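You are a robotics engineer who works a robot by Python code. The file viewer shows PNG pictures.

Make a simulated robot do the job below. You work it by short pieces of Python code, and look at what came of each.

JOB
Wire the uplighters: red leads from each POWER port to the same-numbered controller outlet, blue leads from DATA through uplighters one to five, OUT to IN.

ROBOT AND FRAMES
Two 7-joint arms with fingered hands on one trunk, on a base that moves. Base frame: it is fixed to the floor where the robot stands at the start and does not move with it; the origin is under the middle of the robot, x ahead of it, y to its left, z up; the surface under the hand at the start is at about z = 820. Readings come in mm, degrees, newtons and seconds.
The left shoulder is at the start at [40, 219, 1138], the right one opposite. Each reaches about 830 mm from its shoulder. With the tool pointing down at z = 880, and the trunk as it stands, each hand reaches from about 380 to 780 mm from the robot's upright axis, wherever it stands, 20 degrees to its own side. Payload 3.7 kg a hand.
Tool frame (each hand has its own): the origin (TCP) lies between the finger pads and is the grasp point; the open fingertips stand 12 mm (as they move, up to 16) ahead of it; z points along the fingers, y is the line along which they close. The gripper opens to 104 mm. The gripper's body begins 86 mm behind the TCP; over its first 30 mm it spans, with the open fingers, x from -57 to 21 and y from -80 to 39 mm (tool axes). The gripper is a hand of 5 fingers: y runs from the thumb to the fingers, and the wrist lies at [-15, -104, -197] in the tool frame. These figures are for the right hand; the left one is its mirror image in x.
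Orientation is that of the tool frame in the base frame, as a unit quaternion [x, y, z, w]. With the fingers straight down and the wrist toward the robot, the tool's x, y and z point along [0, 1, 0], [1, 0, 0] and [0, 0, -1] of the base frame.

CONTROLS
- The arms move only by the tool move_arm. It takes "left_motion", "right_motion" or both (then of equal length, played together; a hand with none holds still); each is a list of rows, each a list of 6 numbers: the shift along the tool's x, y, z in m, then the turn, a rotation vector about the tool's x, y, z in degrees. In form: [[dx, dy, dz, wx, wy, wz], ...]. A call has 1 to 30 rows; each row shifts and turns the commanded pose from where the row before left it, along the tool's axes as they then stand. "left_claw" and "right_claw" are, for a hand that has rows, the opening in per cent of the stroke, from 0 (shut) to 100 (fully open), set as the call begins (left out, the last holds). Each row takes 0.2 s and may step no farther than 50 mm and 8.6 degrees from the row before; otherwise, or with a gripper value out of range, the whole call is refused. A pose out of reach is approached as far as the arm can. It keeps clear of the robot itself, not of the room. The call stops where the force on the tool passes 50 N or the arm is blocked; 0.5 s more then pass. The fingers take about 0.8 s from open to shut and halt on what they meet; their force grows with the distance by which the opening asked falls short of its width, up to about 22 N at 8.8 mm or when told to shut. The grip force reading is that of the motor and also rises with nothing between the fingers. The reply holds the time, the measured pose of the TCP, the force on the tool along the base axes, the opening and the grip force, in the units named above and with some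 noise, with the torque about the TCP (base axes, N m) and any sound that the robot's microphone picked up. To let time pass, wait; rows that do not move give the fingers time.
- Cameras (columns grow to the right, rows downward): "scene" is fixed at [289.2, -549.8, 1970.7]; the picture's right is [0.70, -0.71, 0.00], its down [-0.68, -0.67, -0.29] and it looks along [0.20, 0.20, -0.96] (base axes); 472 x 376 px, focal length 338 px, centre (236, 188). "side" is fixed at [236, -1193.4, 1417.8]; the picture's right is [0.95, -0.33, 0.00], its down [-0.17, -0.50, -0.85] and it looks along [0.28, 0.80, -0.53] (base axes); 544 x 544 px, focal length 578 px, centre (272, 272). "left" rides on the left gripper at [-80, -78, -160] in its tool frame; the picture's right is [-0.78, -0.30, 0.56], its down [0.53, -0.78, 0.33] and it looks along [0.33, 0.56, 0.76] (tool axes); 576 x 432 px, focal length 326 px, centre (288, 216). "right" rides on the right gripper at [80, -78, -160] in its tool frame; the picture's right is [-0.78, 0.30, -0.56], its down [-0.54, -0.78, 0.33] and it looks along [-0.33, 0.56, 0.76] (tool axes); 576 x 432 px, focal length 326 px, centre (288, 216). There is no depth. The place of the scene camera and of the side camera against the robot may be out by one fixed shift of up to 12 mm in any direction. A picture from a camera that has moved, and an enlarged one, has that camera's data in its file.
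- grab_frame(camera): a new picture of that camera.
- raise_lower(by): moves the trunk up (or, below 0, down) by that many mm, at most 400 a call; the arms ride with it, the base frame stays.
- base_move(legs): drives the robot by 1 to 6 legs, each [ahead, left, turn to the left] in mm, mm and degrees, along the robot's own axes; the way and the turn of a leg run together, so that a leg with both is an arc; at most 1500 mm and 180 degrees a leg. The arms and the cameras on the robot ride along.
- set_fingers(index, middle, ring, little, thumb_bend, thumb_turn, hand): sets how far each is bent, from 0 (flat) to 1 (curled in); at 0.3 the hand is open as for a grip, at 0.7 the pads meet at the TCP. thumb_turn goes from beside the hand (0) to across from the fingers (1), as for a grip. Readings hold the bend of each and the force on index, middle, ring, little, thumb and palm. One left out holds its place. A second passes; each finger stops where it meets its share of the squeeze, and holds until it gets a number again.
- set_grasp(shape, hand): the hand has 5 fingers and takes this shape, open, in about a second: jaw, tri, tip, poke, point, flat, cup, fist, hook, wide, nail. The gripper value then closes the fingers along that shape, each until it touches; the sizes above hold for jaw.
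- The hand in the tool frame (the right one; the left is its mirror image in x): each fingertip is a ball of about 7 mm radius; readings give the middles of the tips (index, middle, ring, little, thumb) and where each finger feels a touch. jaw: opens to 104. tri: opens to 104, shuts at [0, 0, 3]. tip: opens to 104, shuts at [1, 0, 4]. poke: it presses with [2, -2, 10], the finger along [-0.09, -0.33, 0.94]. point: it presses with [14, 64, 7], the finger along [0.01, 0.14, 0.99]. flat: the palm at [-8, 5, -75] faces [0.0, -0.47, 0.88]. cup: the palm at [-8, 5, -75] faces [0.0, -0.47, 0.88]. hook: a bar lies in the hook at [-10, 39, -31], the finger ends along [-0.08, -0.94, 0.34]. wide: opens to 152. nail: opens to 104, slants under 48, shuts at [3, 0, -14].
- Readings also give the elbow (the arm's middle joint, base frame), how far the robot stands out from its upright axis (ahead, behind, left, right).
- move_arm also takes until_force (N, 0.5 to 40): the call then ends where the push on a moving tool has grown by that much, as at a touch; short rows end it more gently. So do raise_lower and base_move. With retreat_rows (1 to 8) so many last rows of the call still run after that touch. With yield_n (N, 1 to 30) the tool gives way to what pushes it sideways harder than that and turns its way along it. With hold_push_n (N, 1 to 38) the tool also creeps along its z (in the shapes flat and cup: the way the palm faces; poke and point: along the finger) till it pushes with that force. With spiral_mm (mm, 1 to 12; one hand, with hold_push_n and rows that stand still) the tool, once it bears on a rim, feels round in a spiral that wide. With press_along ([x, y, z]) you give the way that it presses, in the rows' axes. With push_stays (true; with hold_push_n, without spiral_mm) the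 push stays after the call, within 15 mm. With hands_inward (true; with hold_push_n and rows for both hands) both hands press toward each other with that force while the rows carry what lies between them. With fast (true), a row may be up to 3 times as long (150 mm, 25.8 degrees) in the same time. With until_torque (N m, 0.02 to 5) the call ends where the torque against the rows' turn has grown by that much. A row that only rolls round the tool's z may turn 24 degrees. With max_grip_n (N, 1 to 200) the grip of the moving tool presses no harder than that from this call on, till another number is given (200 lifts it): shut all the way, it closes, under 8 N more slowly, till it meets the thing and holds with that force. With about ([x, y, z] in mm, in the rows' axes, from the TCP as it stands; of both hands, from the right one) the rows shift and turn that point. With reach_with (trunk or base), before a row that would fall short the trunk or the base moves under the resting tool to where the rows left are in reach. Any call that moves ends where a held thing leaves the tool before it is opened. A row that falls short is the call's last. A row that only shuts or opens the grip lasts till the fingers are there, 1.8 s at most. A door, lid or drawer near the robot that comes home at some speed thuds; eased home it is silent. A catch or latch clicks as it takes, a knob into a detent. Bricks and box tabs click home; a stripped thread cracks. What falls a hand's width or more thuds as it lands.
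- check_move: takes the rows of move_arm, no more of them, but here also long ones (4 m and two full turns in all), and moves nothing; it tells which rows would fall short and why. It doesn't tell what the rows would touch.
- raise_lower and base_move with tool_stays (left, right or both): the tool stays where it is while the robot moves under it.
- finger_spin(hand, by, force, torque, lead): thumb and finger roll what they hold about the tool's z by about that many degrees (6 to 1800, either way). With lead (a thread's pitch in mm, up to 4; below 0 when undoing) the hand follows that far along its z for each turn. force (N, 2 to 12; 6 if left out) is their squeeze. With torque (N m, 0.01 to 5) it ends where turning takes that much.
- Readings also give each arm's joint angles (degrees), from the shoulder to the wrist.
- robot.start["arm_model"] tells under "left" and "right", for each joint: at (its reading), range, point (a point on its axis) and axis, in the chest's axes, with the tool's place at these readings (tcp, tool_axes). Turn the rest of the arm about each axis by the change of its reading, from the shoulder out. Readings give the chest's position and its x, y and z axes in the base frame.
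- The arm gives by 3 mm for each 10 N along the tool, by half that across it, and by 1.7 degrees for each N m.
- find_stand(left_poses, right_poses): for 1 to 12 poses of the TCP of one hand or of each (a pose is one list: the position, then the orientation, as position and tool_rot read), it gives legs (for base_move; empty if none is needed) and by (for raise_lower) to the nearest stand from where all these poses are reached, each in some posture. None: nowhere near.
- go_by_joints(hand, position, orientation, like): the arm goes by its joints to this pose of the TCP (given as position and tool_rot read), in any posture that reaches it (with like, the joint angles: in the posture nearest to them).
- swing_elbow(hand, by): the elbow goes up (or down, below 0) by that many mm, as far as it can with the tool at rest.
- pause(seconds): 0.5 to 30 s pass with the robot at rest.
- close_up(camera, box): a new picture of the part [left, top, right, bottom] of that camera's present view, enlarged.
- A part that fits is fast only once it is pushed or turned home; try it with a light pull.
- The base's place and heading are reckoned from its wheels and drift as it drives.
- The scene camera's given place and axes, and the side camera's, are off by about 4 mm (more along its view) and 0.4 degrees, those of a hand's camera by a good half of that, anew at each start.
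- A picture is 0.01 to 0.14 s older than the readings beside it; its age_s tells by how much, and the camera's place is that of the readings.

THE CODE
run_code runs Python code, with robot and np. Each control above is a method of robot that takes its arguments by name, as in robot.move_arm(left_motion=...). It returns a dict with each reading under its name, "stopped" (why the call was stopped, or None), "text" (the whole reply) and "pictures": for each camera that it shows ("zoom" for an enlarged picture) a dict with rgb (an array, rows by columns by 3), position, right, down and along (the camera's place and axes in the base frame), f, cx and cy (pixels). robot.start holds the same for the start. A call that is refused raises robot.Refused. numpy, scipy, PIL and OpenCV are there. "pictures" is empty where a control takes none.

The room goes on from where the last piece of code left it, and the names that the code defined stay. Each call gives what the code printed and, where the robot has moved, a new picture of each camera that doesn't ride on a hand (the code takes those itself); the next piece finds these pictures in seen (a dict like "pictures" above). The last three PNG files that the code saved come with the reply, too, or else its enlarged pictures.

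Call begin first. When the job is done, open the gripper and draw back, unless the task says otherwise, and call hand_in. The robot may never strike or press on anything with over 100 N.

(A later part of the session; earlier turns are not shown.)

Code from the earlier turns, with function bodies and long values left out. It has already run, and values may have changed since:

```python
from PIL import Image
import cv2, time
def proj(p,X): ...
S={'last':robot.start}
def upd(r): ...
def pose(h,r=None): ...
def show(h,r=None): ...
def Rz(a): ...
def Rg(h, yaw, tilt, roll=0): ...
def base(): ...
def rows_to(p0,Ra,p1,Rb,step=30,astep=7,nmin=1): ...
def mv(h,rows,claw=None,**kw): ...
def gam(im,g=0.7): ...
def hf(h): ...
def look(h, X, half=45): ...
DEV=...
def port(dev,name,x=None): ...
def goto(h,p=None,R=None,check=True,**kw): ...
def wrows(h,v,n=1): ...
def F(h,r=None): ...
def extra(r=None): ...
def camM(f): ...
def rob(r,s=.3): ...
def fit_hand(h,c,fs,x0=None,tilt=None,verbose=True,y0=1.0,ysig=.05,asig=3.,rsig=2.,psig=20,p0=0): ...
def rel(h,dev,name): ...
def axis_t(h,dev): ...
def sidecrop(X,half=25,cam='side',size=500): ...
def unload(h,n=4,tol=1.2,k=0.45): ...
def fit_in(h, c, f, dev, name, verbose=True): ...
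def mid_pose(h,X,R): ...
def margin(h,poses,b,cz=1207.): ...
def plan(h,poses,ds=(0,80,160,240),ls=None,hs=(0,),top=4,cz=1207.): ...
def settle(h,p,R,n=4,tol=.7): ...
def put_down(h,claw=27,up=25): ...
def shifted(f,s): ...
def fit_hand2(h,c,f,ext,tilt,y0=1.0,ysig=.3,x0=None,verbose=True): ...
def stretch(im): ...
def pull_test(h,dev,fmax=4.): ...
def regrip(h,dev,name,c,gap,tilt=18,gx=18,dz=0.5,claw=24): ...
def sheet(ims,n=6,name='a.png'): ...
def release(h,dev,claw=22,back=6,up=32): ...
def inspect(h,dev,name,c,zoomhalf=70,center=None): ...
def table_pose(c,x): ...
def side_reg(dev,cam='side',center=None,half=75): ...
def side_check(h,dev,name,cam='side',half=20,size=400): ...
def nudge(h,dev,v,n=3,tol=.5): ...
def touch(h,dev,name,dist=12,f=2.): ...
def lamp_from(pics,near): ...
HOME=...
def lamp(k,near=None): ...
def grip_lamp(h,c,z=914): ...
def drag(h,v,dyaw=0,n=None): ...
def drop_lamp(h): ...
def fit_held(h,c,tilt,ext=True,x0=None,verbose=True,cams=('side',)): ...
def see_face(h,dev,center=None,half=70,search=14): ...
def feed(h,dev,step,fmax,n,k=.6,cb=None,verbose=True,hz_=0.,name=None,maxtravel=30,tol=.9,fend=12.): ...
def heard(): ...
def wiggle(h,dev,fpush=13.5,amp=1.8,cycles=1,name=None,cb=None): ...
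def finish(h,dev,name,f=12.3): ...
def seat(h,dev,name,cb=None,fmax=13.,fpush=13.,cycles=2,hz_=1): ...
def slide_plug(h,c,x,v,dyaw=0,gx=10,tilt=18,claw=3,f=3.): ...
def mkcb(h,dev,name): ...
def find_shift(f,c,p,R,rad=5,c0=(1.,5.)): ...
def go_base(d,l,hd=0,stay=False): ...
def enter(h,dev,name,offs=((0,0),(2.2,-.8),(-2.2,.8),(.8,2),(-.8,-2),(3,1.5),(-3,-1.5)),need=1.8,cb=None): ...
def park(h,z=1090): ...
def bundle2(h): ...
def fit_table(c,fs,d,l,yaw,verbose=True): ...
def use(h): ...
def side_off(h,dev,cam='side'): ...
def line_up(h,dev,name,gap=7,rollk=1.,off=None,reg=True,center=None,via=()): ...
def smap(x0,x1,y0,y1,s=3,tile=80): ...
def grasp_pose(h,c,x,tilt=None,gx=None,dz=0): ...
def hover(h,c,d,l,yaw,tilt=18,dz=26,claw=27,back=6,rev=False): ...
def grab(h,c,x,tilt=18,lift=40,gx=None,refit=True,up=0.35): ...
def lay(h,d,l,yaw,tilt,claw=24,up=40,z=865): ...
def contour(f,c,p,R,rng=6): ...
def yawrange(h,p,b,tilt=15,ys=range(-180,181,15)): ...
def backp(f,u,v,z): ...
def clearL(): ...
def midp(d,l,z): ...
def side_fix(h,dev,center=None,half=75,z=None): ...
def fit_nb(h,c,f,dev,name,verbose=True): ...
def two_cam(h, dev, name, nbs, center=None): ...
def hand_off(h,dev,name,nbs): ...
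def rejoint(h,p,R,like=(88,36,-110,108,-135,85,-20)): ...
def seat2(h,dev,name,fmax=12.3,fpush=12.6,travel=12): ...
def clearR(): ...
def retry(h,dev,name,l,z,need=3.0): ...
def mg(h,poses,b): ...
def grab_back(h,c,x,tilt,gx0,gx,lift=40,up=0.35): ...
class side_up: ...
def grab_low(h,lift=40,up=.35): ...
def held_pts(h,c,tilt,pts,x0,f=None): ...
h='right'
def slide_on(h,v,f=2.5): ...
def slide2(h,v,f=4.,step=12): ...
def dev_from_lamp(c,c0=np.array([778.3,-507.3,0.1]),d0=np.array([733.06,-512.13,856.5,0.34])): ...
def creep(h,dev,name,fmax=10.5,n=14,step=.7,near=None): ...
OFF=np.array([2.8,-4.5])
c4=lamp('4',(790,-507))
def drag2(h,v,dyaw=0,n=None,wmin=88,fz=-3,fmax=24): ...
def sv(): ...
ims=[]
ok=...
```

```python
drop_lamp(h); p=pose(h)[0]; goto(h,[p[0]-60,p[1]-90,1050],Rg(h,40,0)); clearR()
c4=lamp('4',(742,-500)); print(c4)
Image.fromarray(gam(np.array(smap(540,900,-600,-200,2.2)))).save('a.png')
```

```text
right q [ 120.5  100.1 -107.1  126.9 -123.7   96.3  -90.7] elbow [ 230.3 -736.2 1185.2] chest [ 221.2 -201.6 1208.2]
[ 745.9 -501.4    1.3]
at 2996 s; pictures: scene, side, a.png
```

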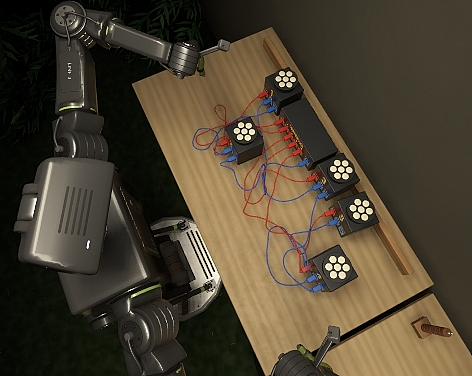

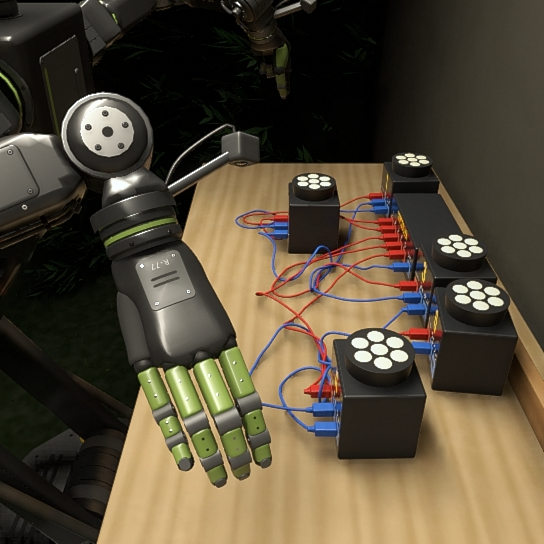

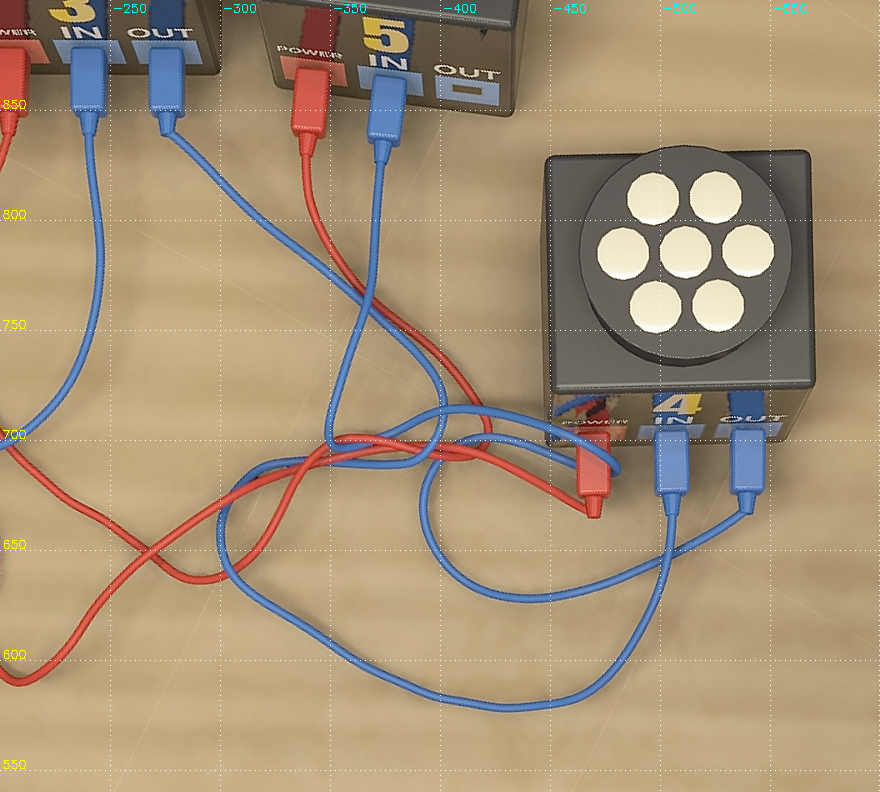

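```python
goto(h,[690,-560,1040],Rg(h,10,0)); grip_lamp(h,c4,z=914); S['g0']=pose(h)[0]
ims=[sv()]
ok=drag2(h,[-4,40],n=3,wmin=100); ims.append(sv()); ims.append(hf(h)['rgb'][:,:544]); sheet(ims,3)
```

```text
gripped [ 756.7 -512.9  917.8] [-0.5  0.2 -4.1] 104.3 [13.0, 8.4, 4.3, 3.9, 30.1, 0.0]
[ 755.6 -506.8  918.1] [  2.3 -11.3  -2.7] 105.1 [13.9, 8.6, 4.8, 7.9, 22.2, 0.0] 
[ 755.2 -494.5  919. ] [  2.8 -12.   -0.9] 105.7 [14.9, 10.1, 5.7, 3.1, 19.8, 0.1] 
[ 752.6 -480.3  920.8] [  0.8 -12.5   0.3] 104.9 [15.5, 10.5, 5.9, 2.5, 19.6, 0.0]
at 3015 s; pictures: scene, side, a.png
```

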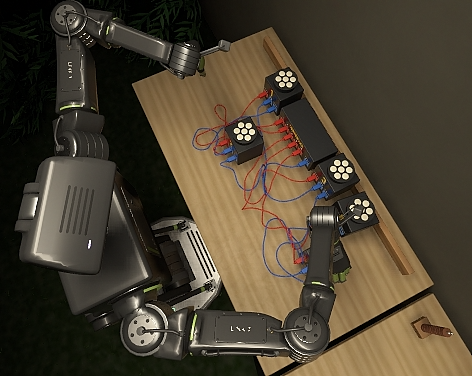

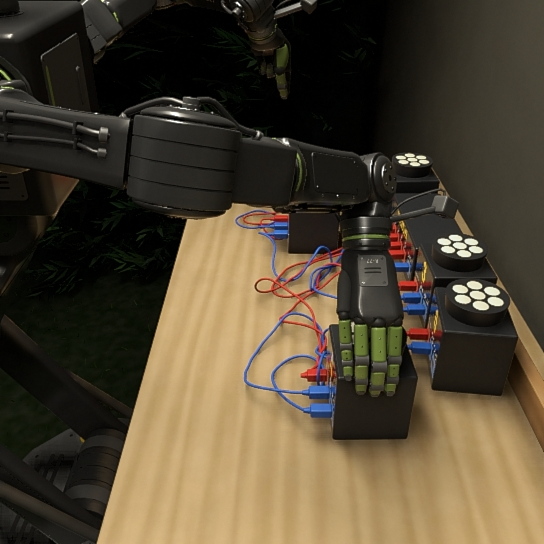

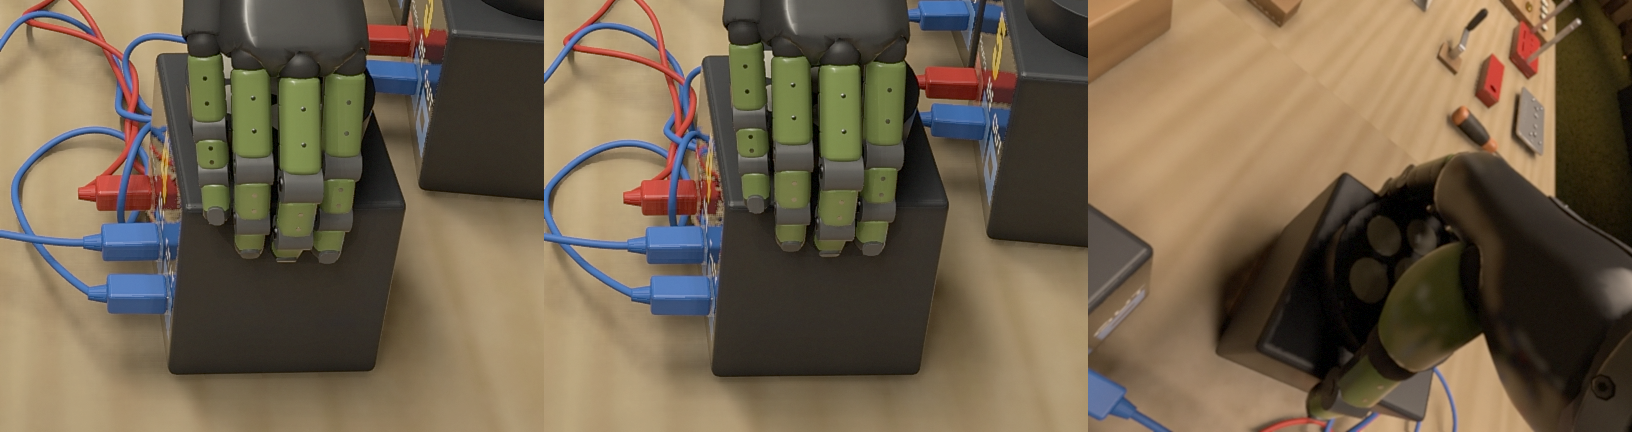

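```python
ok=drag2(h,[-2,55],n=4,wmin=100,fz=0.5); ims=[sv(),hf(h)['rgb'][:,:544],look('scene',[800,-380,850],110)['rgb']]
ims[2]=cv2.resize(ims[2],(544,432)); sheet(ims,3)
```

```text
[ 754.1 -467.5  920.1] [  0.2 -14.2   2.1] 105.0 [15.8, 10.4, 6.0, 2.4, 18.6, 0.0] 
[ 751.8 -452.1  920.1] [  0.8 -12.4  -0.8] 105.6 [16.6, 10.3, 4.9, 1.5, 19.4, 0.0] 
[ 751.3 -442.4  921.2] [  0.9 -15.7   3.3] 105.8 [17.8, 11.7, 5.4, 1.8, 17.5, 0.1] 
[ 751.3 -425.5  925.1] [ -0.5 -14.9   7.7] 101.4 [21.7, 11.0, 4.1, 5.1, 22.0, 0.0]
at 3021 s; pictures: scene, side, a.png
```

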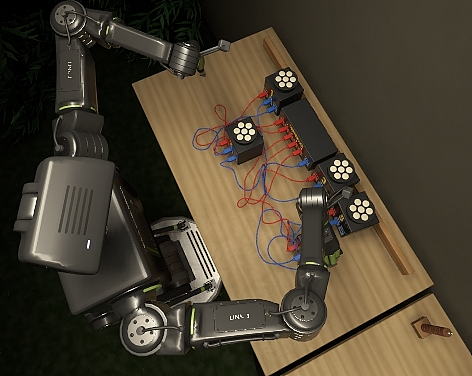

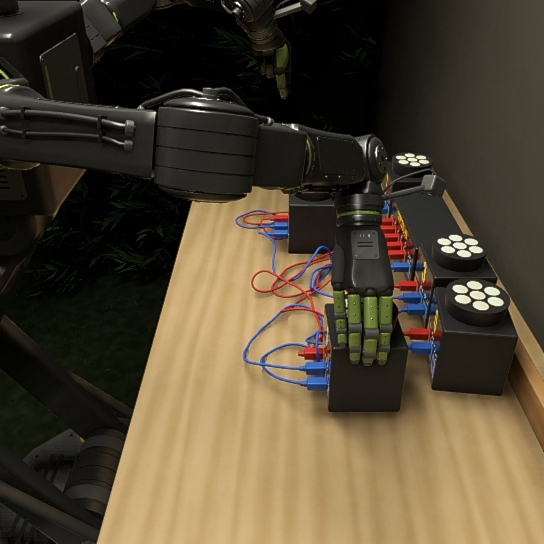

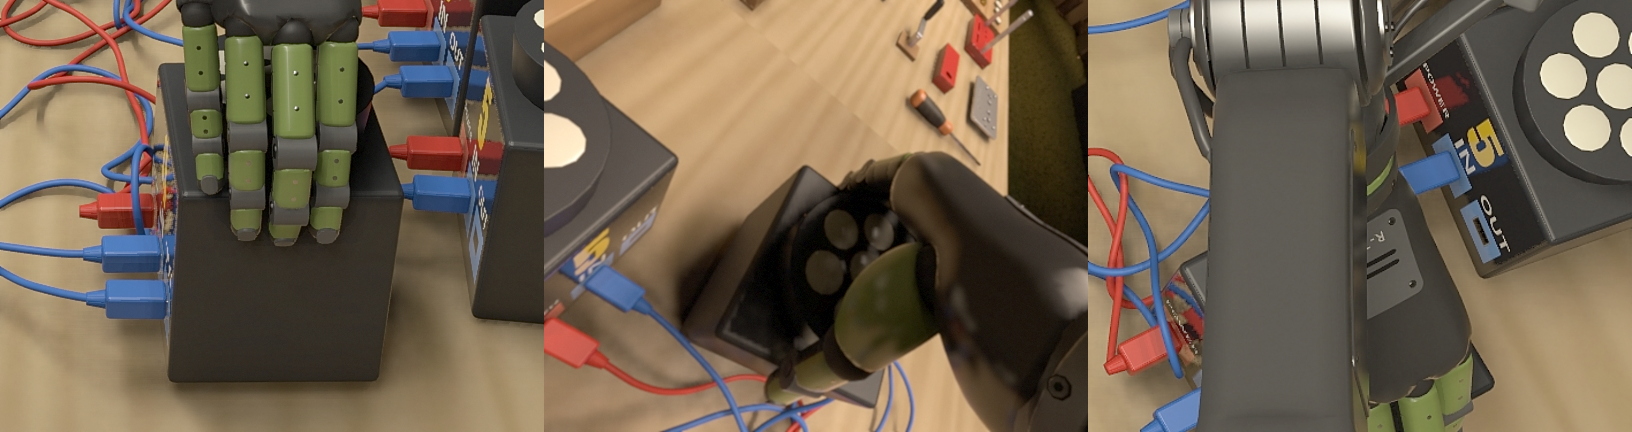

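```python
for i in range(5):
    f=F(h); print(pose(h)[0],f)
    if abs(f[1])<2.5: break
    mv(h,wrows(h,[0,-3.5,-1.0 if f[2]<2 else 0],2)+[[0]*6]*2)
a=sv(); mv(h,[[0]*6]*7,claw=100); print(extra()); mv(h,wrows(h,[0,0,90],6),until_force=8); b=look('side',[740,-425,885],130)['rgb'][56:488]
p=pose(h)[0]; goto(h,[p[0]-60,p[1]-120,1050],Rg(h,20,0)); clearR()
c4=lamp('4',(742,-420)); print(c4); sheet([a,b],2,'b.png')
Image.fromarray(gam(np.array(smap(540,900,-540,-160,2.2)))).save('a.png')
```

```text
[ 751.3 -425.5  925.1] [ -0.5 -14.9   7.7]
[ 750.6 -427.1  924. ] [  0.3 -12.1   6.1]
[ 751.6 -428.6  923.3] [ 0.5 -9.7  4.1]
[ 750.8 -431.2  924.3] [ 0.9 -7.8  3.7]
[ 749.8 -432.6  923.4] [ 0.7 -4.8  1.5]
[]
goto short right [-1.4  2.6  3.2] 0.2 []
right q [ 128.5  100.  -113.6  126.8 -124.2   98.3  -91.6] elbow [ 238.8 -736.  1181.8] chest [ 222.1 -201.6 1208.7]
[ 740.4 -427.1    0.4]
at 3037 s; pictures: scene, side, b.png, a.png
```

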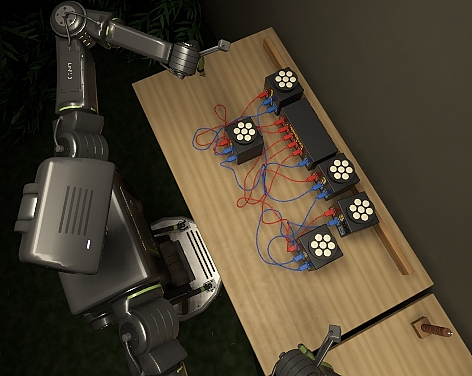

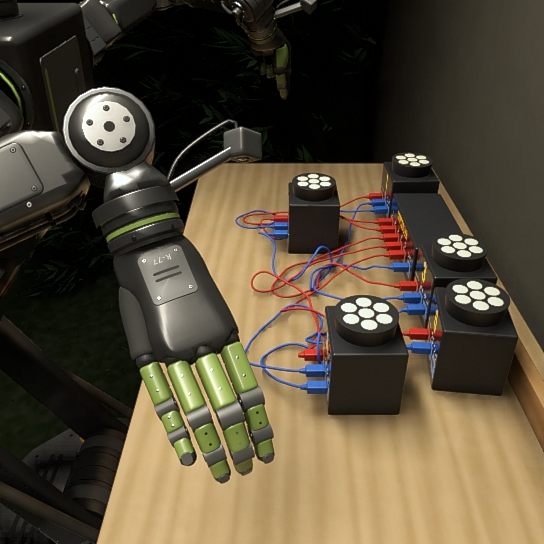

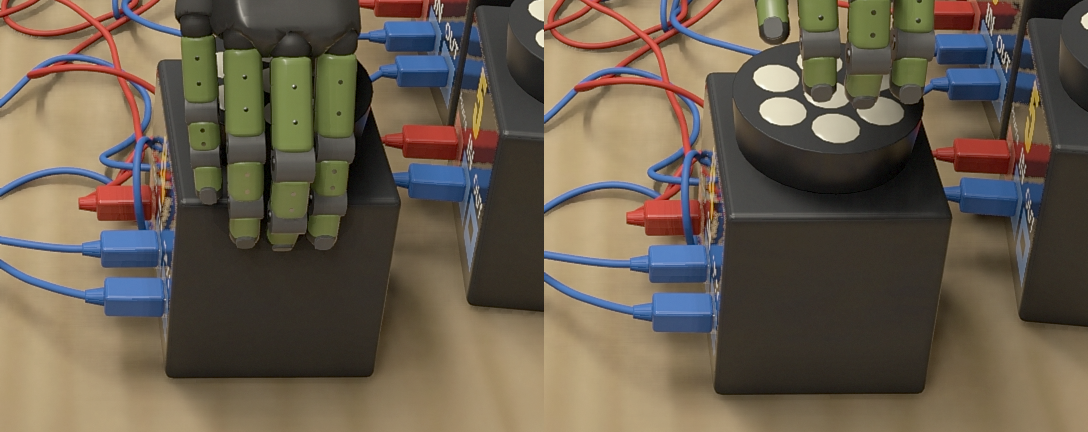

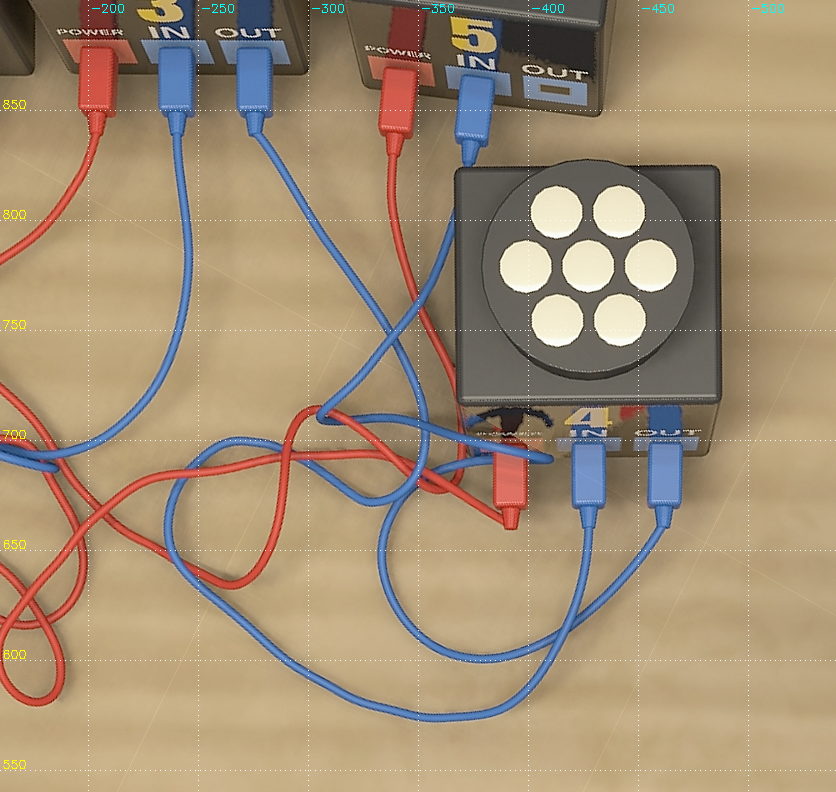

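```python
upd(robot.set_grasp(shape='tip',hand=h)); mv(h,[[0]*6]*4,claw=55)
R=Rg(h,90,22); off=R@[0,0,3.6]; X=np.array([c4[0]+OFF[0],c4[1]+OFF[1]-55-24,850.])
print(mg(h,[(X-off,90,22),(X-off+[0,85,0],90,22)],base()))
goto(h,[700,-580,1000],Rg(h,60,15)); goto(h,[X[0],X[1]-25,960],R); r=goto(h,X-off+[0,-10,0],R,step=10,until_force=4); print(settle(h,X-off,R,n=2,tol=1.2))
r=mv(h,wrows(h,[0,24,0],16),until_force=3); mv(h,[[0]*6]*2); show(h); print(S['last'].get('right_touch'),lamp('4',c4))
sheet([hf(h)['rgb'],cv2.resize(look('scene',[740,-470,870],110)['rgb'],(544,432))],2)
```

```text
[24, 39]
[0.3 1.3 0.8]
right t 3053.5 p [ 742.5 -493.3  852.6] F [-1.  -3.5 -1. ] w 42.0 g 4.7 ff [1.1, 0.1, 0.0, 0.1, 1.5, 0.0] stop None
[[6.0, 23.7, 6.2], None, None, None, [5.3, -27.0, 7.5]] [ 740.4 -427.1    0.5]
at 3053 s; pictures: scene, side, a.png
```

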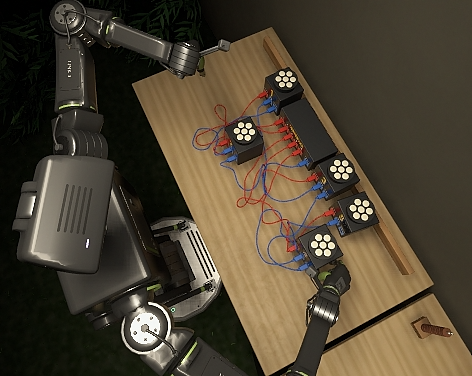

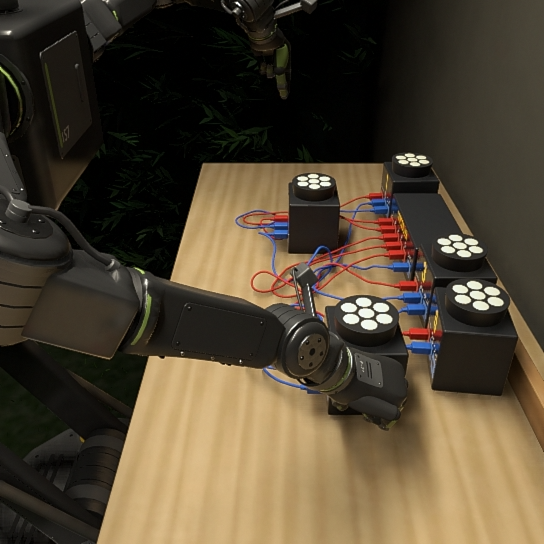

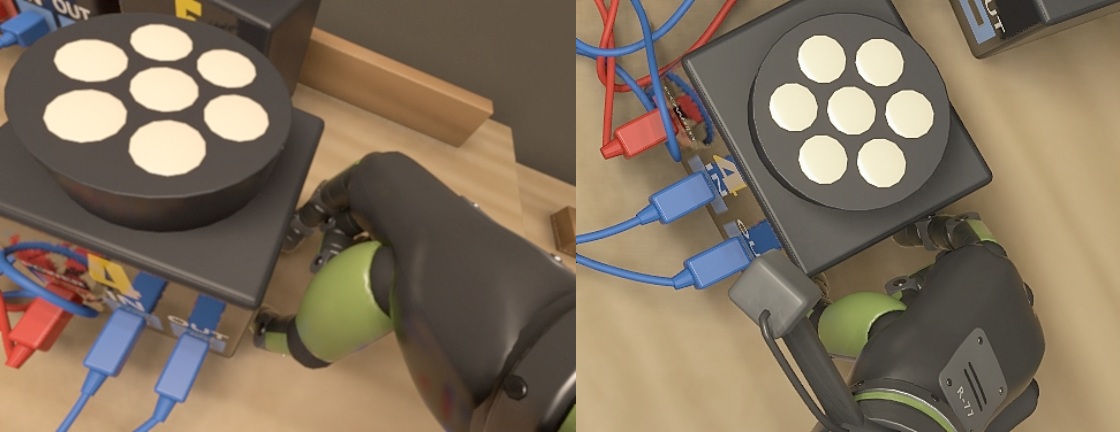

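```python
def pushl(goal,nmax=6,fmax=20):
    c=lamp('4',S.get('c4',c4))
    for i in range(nmax):
        s=min(8,goal-c[1]+0.5)
        if s<1: break
        r=mv(h,wrows(h,[0,s,0],4)+[[0]*6]*2); c=lamp('4',c); S['c4']=c; print(pose(h)[0],F(h),r['right_finger forces'],c,extra() or '')
        if np.linalg.norm(F(h))>fmax or abs(c[2])>8: break
S['c4']=c4; pushl(-362,5)
sheet([hf(h)['rgb'],cv2.resize(look('scene',[760,-370,870],130)['rgb'],(544,432))],2)
```

```text
[ 742.  -492.6  853.4] [-0.9 -9.3 -0. ] [6.3, 0.0, 0.0, 0.0, 3.6, 0.0] [ 740.4 -427.1    0.5] 
[ 744.1 -485.8  853.4] [ -0.1 -14.2   1.9] [8.5, 0.1, 0.1, 0.0, 5.6, 0.1] [ 740.8 -423.3    1.6] 
[ 744.2 -479.9  853. ] [  0.3 -15.8   2.2] [8.5, 0.1, 0.0, 0.1, 6.6, 0.0] [ 741.  -417.2    2.4] 
[ 745.2 -471.3  853.8] [  0.8 -16.5   2.7] [9.0, 0.0, 0.1, 0.1, 7.1, 0.1] [ 741.2 -409.4    3. ] 
[ 744.9 -461.5  853.6] [  0.9 -13.8   0.2] [7.7, 0.0, 0.0, 0.0, 5.9, 0.0] [ 741.  -400.8    2.9]
at 3060 s; pictures: scene, side, a.png
```

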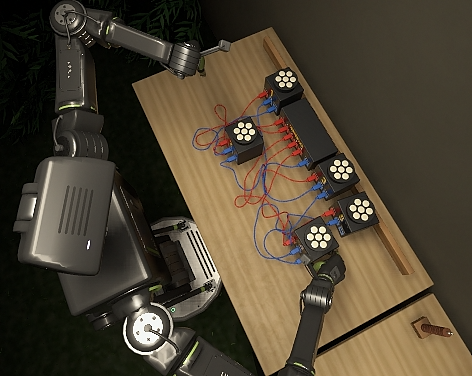

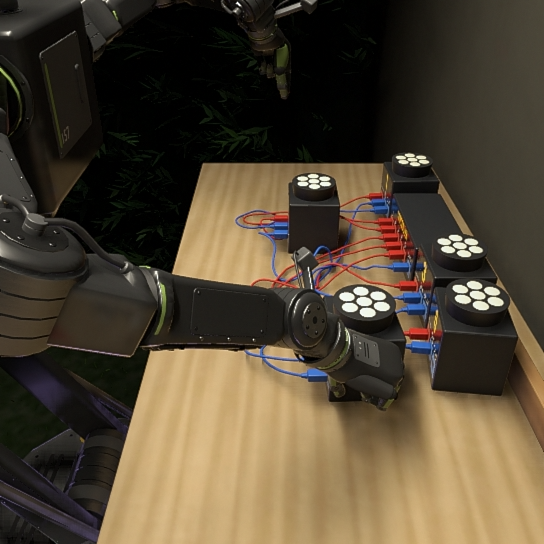

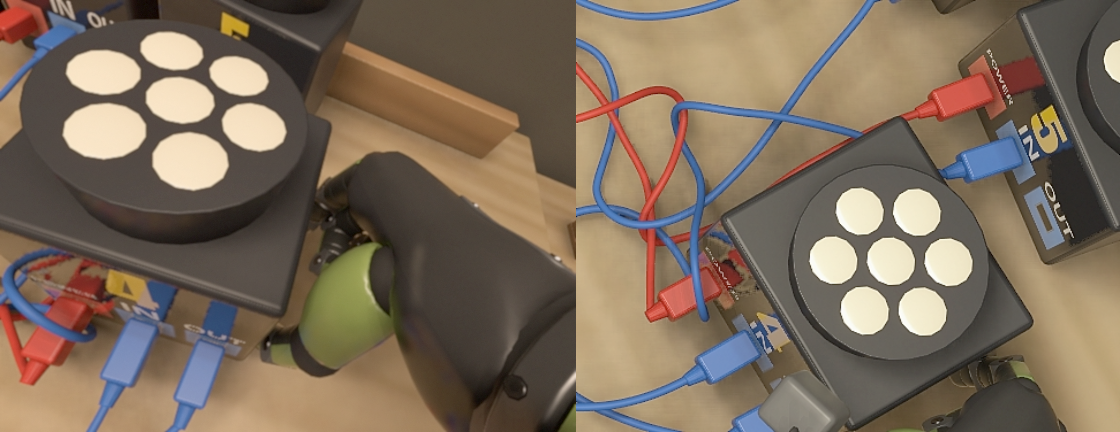

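```python
pushl(-364,6)
sheet([hf(h)['rgb'],cv2.resize(look('scene',[760,-350,870],130)['rgb'],(544,432))],2); print(lamp('5'),lamp('3'))
```

```text
[ 746.8 -455.8  853. ] [  0.3 -14.9   0.8] [8.7, 0.0, 0.0, 0.0, 7.0, 0.0] [ 741.1 -394.3    3. ] 
[ 745.2 -446.8  854.2] [  1.2 -15.    0.7] [8.4, 0.0, 0.0, 0.0, 6.3, 0.1] [ 741.2 -385.6    2.8] 
[ 744.4 -439.1  855.2] [  0.4 -14.7  -1.2] [8.6, 0.0, 0.0, 0.0, 6.2, 0.0] [ 741.3 -378.1    2.7] 
[ 745.7 -431.3  854.5] [  0.6 -13.9  -1.2] [8.2, 0.0, 0.0, 0.0, 5.9, 0.0] [ 741.6 -369.5    2.5] 
[ 745.2 -425.1  854.1] [  0.3 -14.1  -1.4] [8.4, 0.0, 0.0, 0.0, 5.5, 0.0] [ 742.  -362.6    2.3] 
[ 900.5 -385.2   -7.3] [ 913.7 -246.6   -0.4]
at 3067 s; pictures: scene, side, a.png
```

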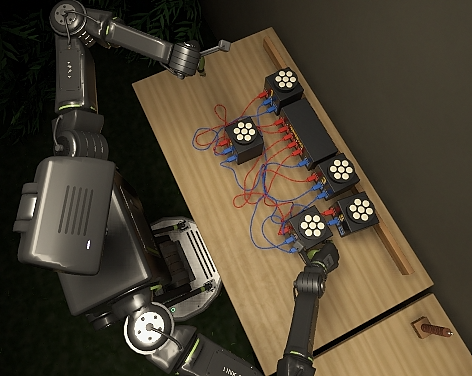

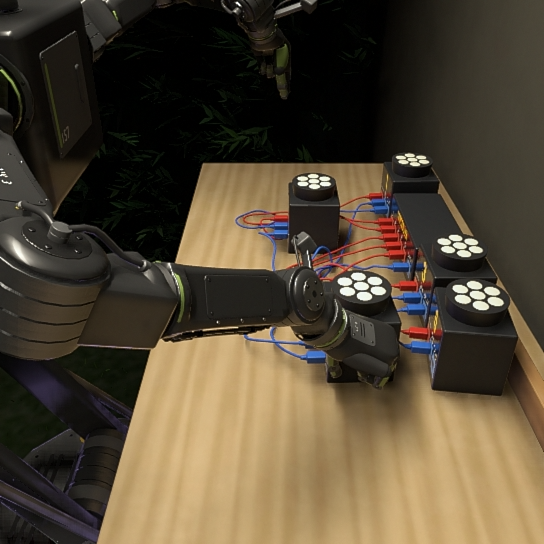

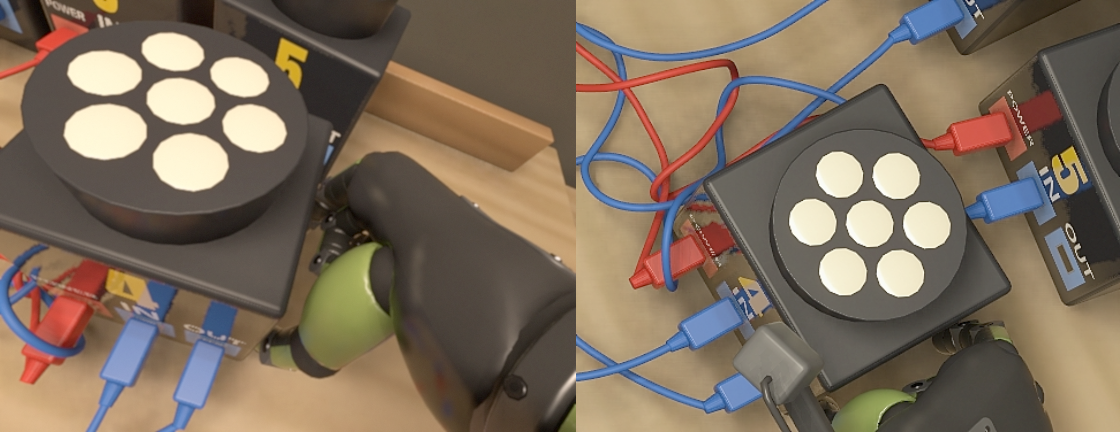

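```python
mv(h,wrows(h,[0,-40,0],6)); p=pose(h)[0]; goto(h,[p[0]-10,p[1]-20,1000]); goto(h,[690,-540,1030],Rg(h,40,12)); clearR()
for k in '12345':
    c=lamp(k,(742,-362) if k=='4' else None); print(k,c,'moved %.1f'%np.linalg.norm(c[:2]-np.array(HOME[k][:2])),'turned %.1f'%(c[2]-HOME[k][2]))
Image.fromarray(gam(np.array(smap(500,990,-470,230,1.9)))).save('a.png')
sheet([look('side',[800,-360,860],100)['rgb'],look('side',[700,-370,850],100)['rgb']],2,'b.png')
```

```text
goto short right [ 0.2  2.9 -1. ] 0.3 []
right q [ 103.    99.4  -92.5  126.9 -122.9   93.   -89. ] elbow [ 230.6 -734.3 1202.8] chest [ 220.6 -201.  1210.5]
1 [913.5 122.7   1.1] moved 0.4 turned 1.3
2 [696.9   8.3  -0.9] moved 0.2 turned -0.0
3 [ 913.7 -246.6   -0.3] moved 1.2 turned -0.1
4 [ 742.1 -362.6    2.3] moved 31.9 turned 2.4
5 [ 900.5 -385.2   -7.3] moved 0.3 turned -0.1
at 3074 s; pictures: scene, side, a.png, b.png
```

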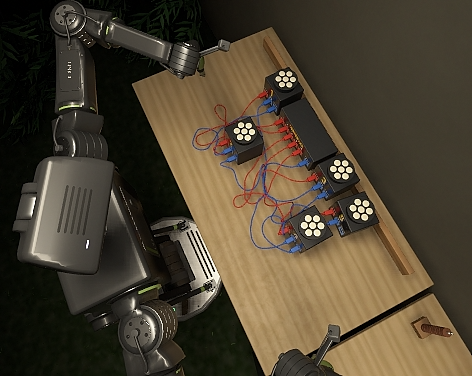

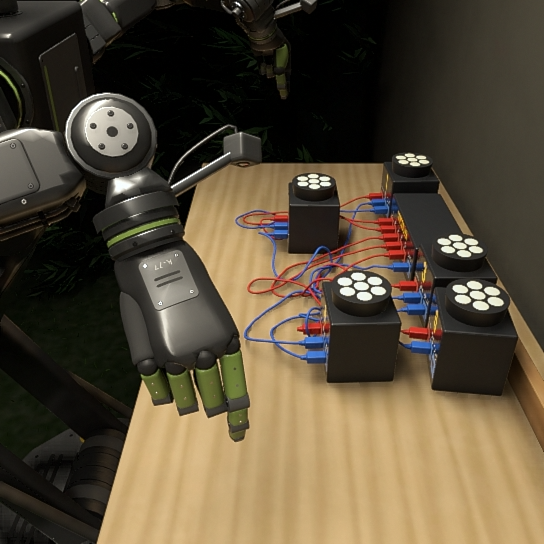

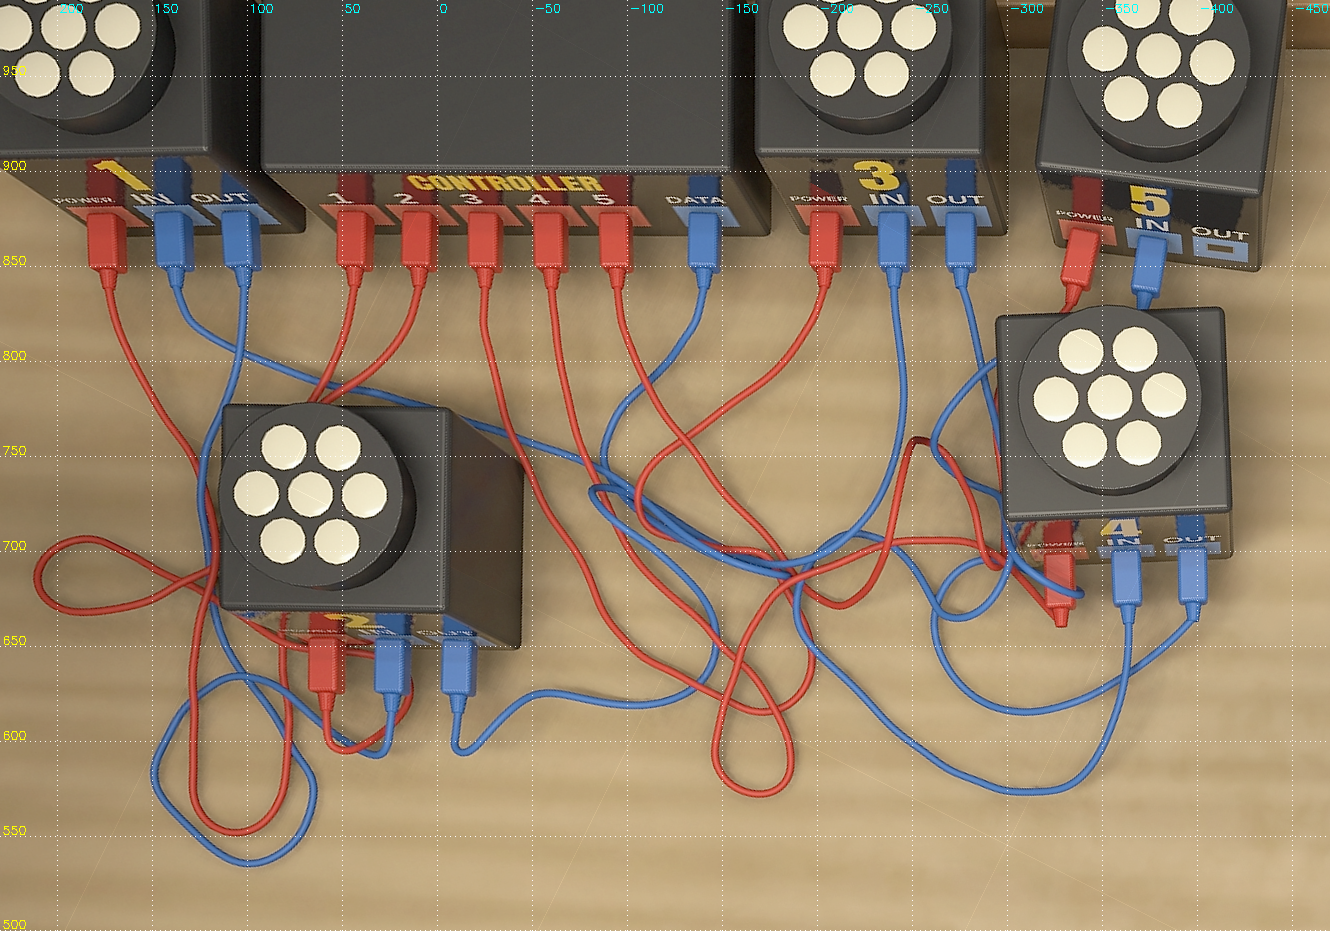

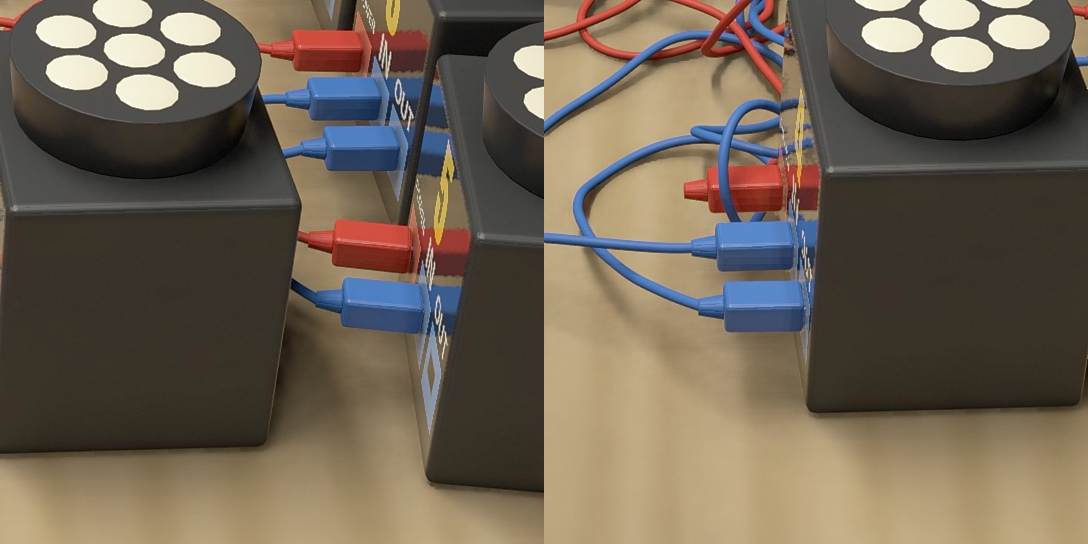

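```python
DEV['4']=dev_from_lamp(lamp('4',(742,-362)))
ims=[]
for X,half in [(port('5','P')*.5+port('5','IN')*.5,38),(port('3','IN'),52),(port('4','IN'),52),(DEV['C'][:3],85),(port('1','IN'),60),(port('2','IN'),60)]:
    ims.append(cv2.resize(look('side',X-[15,0,0],half)['rgb'],(480,480)))
sheet(ims,3); print(DEV)
```

```text
{'C': array([863.6, -40.1, 856. ,  -0.3]), '1': array([862.8, 122.1, 855.9,   0.2]), '2': array([647.5,   7. , 856.3,  -0.5]), '3': array([ 865.9, -248.9,  856.4,    0.1]), '4': array([ 696.9, -369.3,  856.5,    2.5]), '5': array([ 854.3, -381.1,  856.5,   -6.9])}
at 3074 s; pictures: a.png
```

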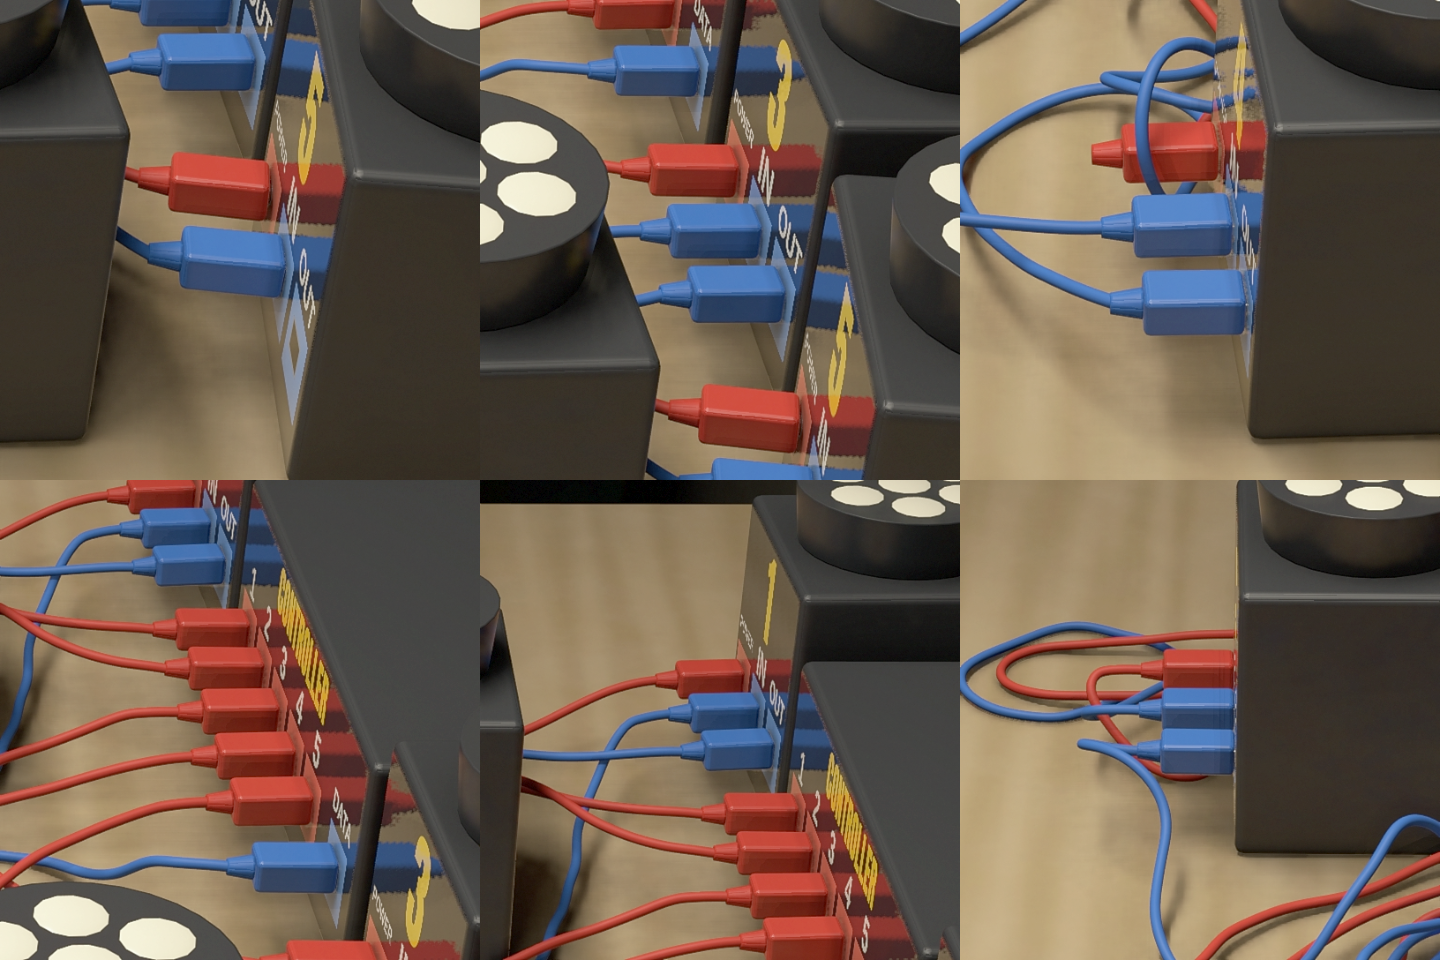

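```python
a=stretch(sidecrop(port('5','P')-[12,0,0],24,'side',432)['rgb']); b=stretch(sidecrop(port('5','IN')-[12,0,0],24,'side',432)['rgb']); c=stretch(sidecrop(port('3','P')-[12,0,0],24,'side',432)['rgb'])
Image.fromarray(np.hstack([a,b,c])).save('c.png')
print(mg(h,[([790,-330,1020],0,8),([720,-420,1030],10,8)],base()))
goto(h,[690,-480,1040],Rg(h,10,8)); goto(h,[785,-330,1020],Rg(h,0,8))
f=hf(h); print(f['position']); sheet([look(h,[825,-350,850],60)['rgb'],look(h,[760,-310,830],70)['rgb']],2)
```

```text
[17, 19]
[ 839.6 -252.4 1190.6]
at 3079 s; pictures: scene, side, c.png, a.png
```

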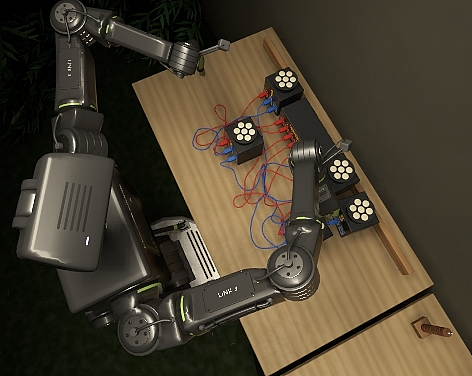

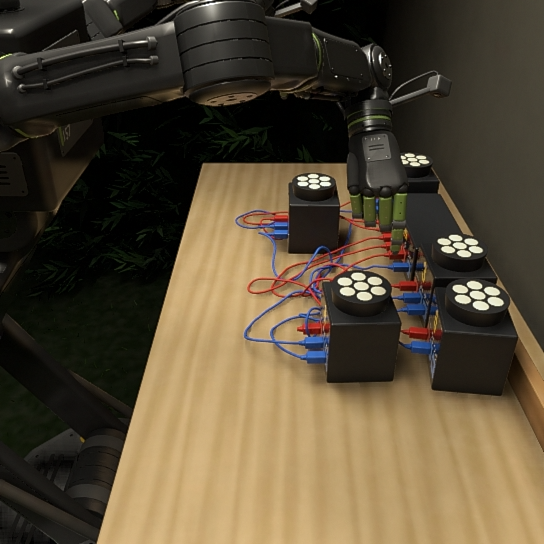

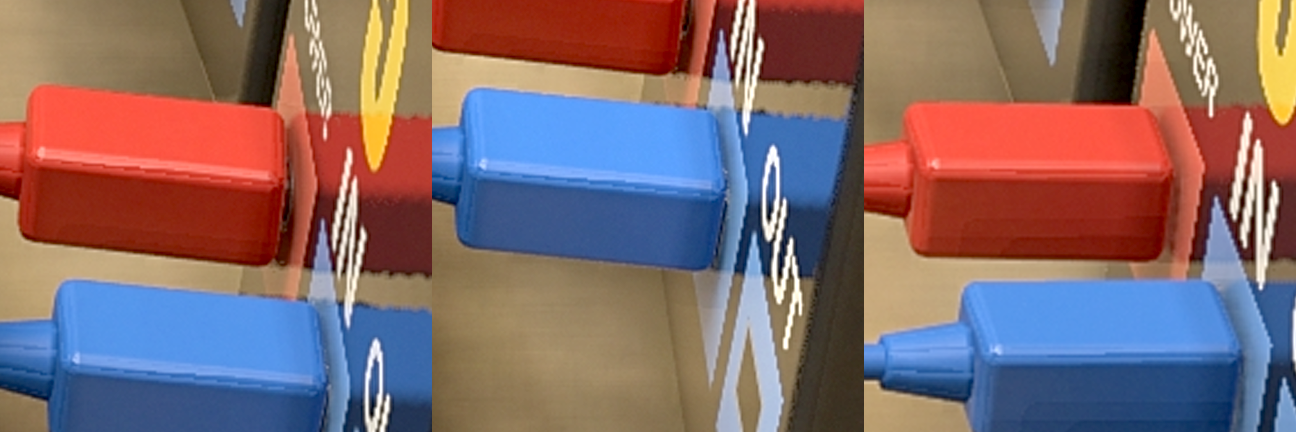

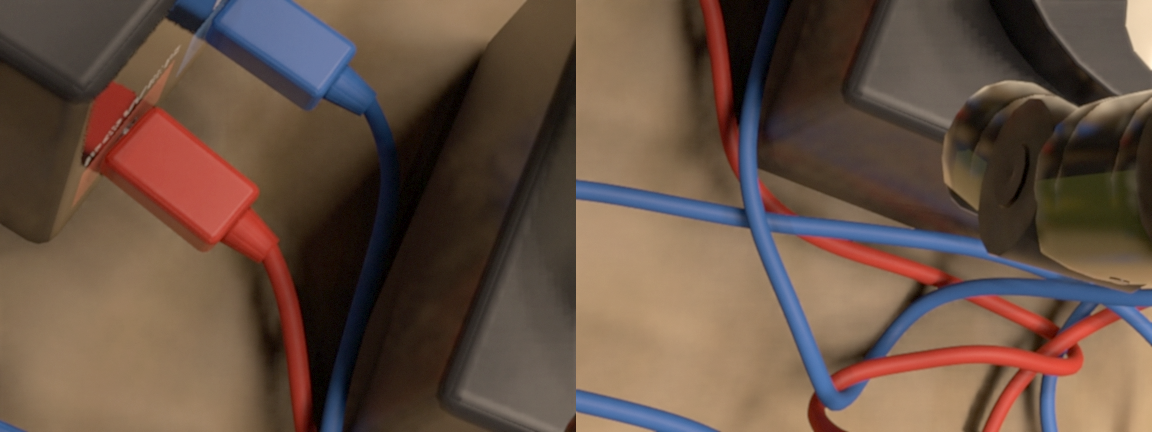

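```python
ims=[]
def edge_view(dev,name,lead=14):
    P=port(dev,name)+np.array([3.,-3.,0]); Rp=Rz(DEV[dev][3]); cam=P+Rp@np.array([-lead,75,0]); 
    R=Rg(h,DEV[dev][3],8); t=np.array([cam[0],cam[1],0])-R@np.array([80,-78,-160]); t[2]=1000
    goto(h,t,R); f=hf(h); print(dev,name,Rp.T@(f['position']-P))
    g=look(h,P-Rp[:,0]*8,10); u,v=proj(g,P-Rp[:,0]*8); u=int(np.clip(u,160,416)); v=int(np.clip(v,140,292))
    return cv2.resize(g['rgb'][v-140:v+140,u-160:u+160],(640,560),interpolation=cv2.INTER_CUBIC)
for d_,n_ in [('5','P'),('5','IN'),('3','OUT'),('3','P')]: ims.append(edge_view(d_,n_))
sheet(ims,2)
```

```text
5 P [-18.6  74.8 312.3]
5 IN [-19.3  73.8 315. ]
goto short right [-3.2  0.7 -1.7] 0.5 []
3 OUT [-18.4  76.9 310.8]
goto short right [ 3.   0.7 -0.3] 0.4 []
3 P [-15.6  77.5 313.8]
at 3083 s; pictures: scene, side, a.png
```

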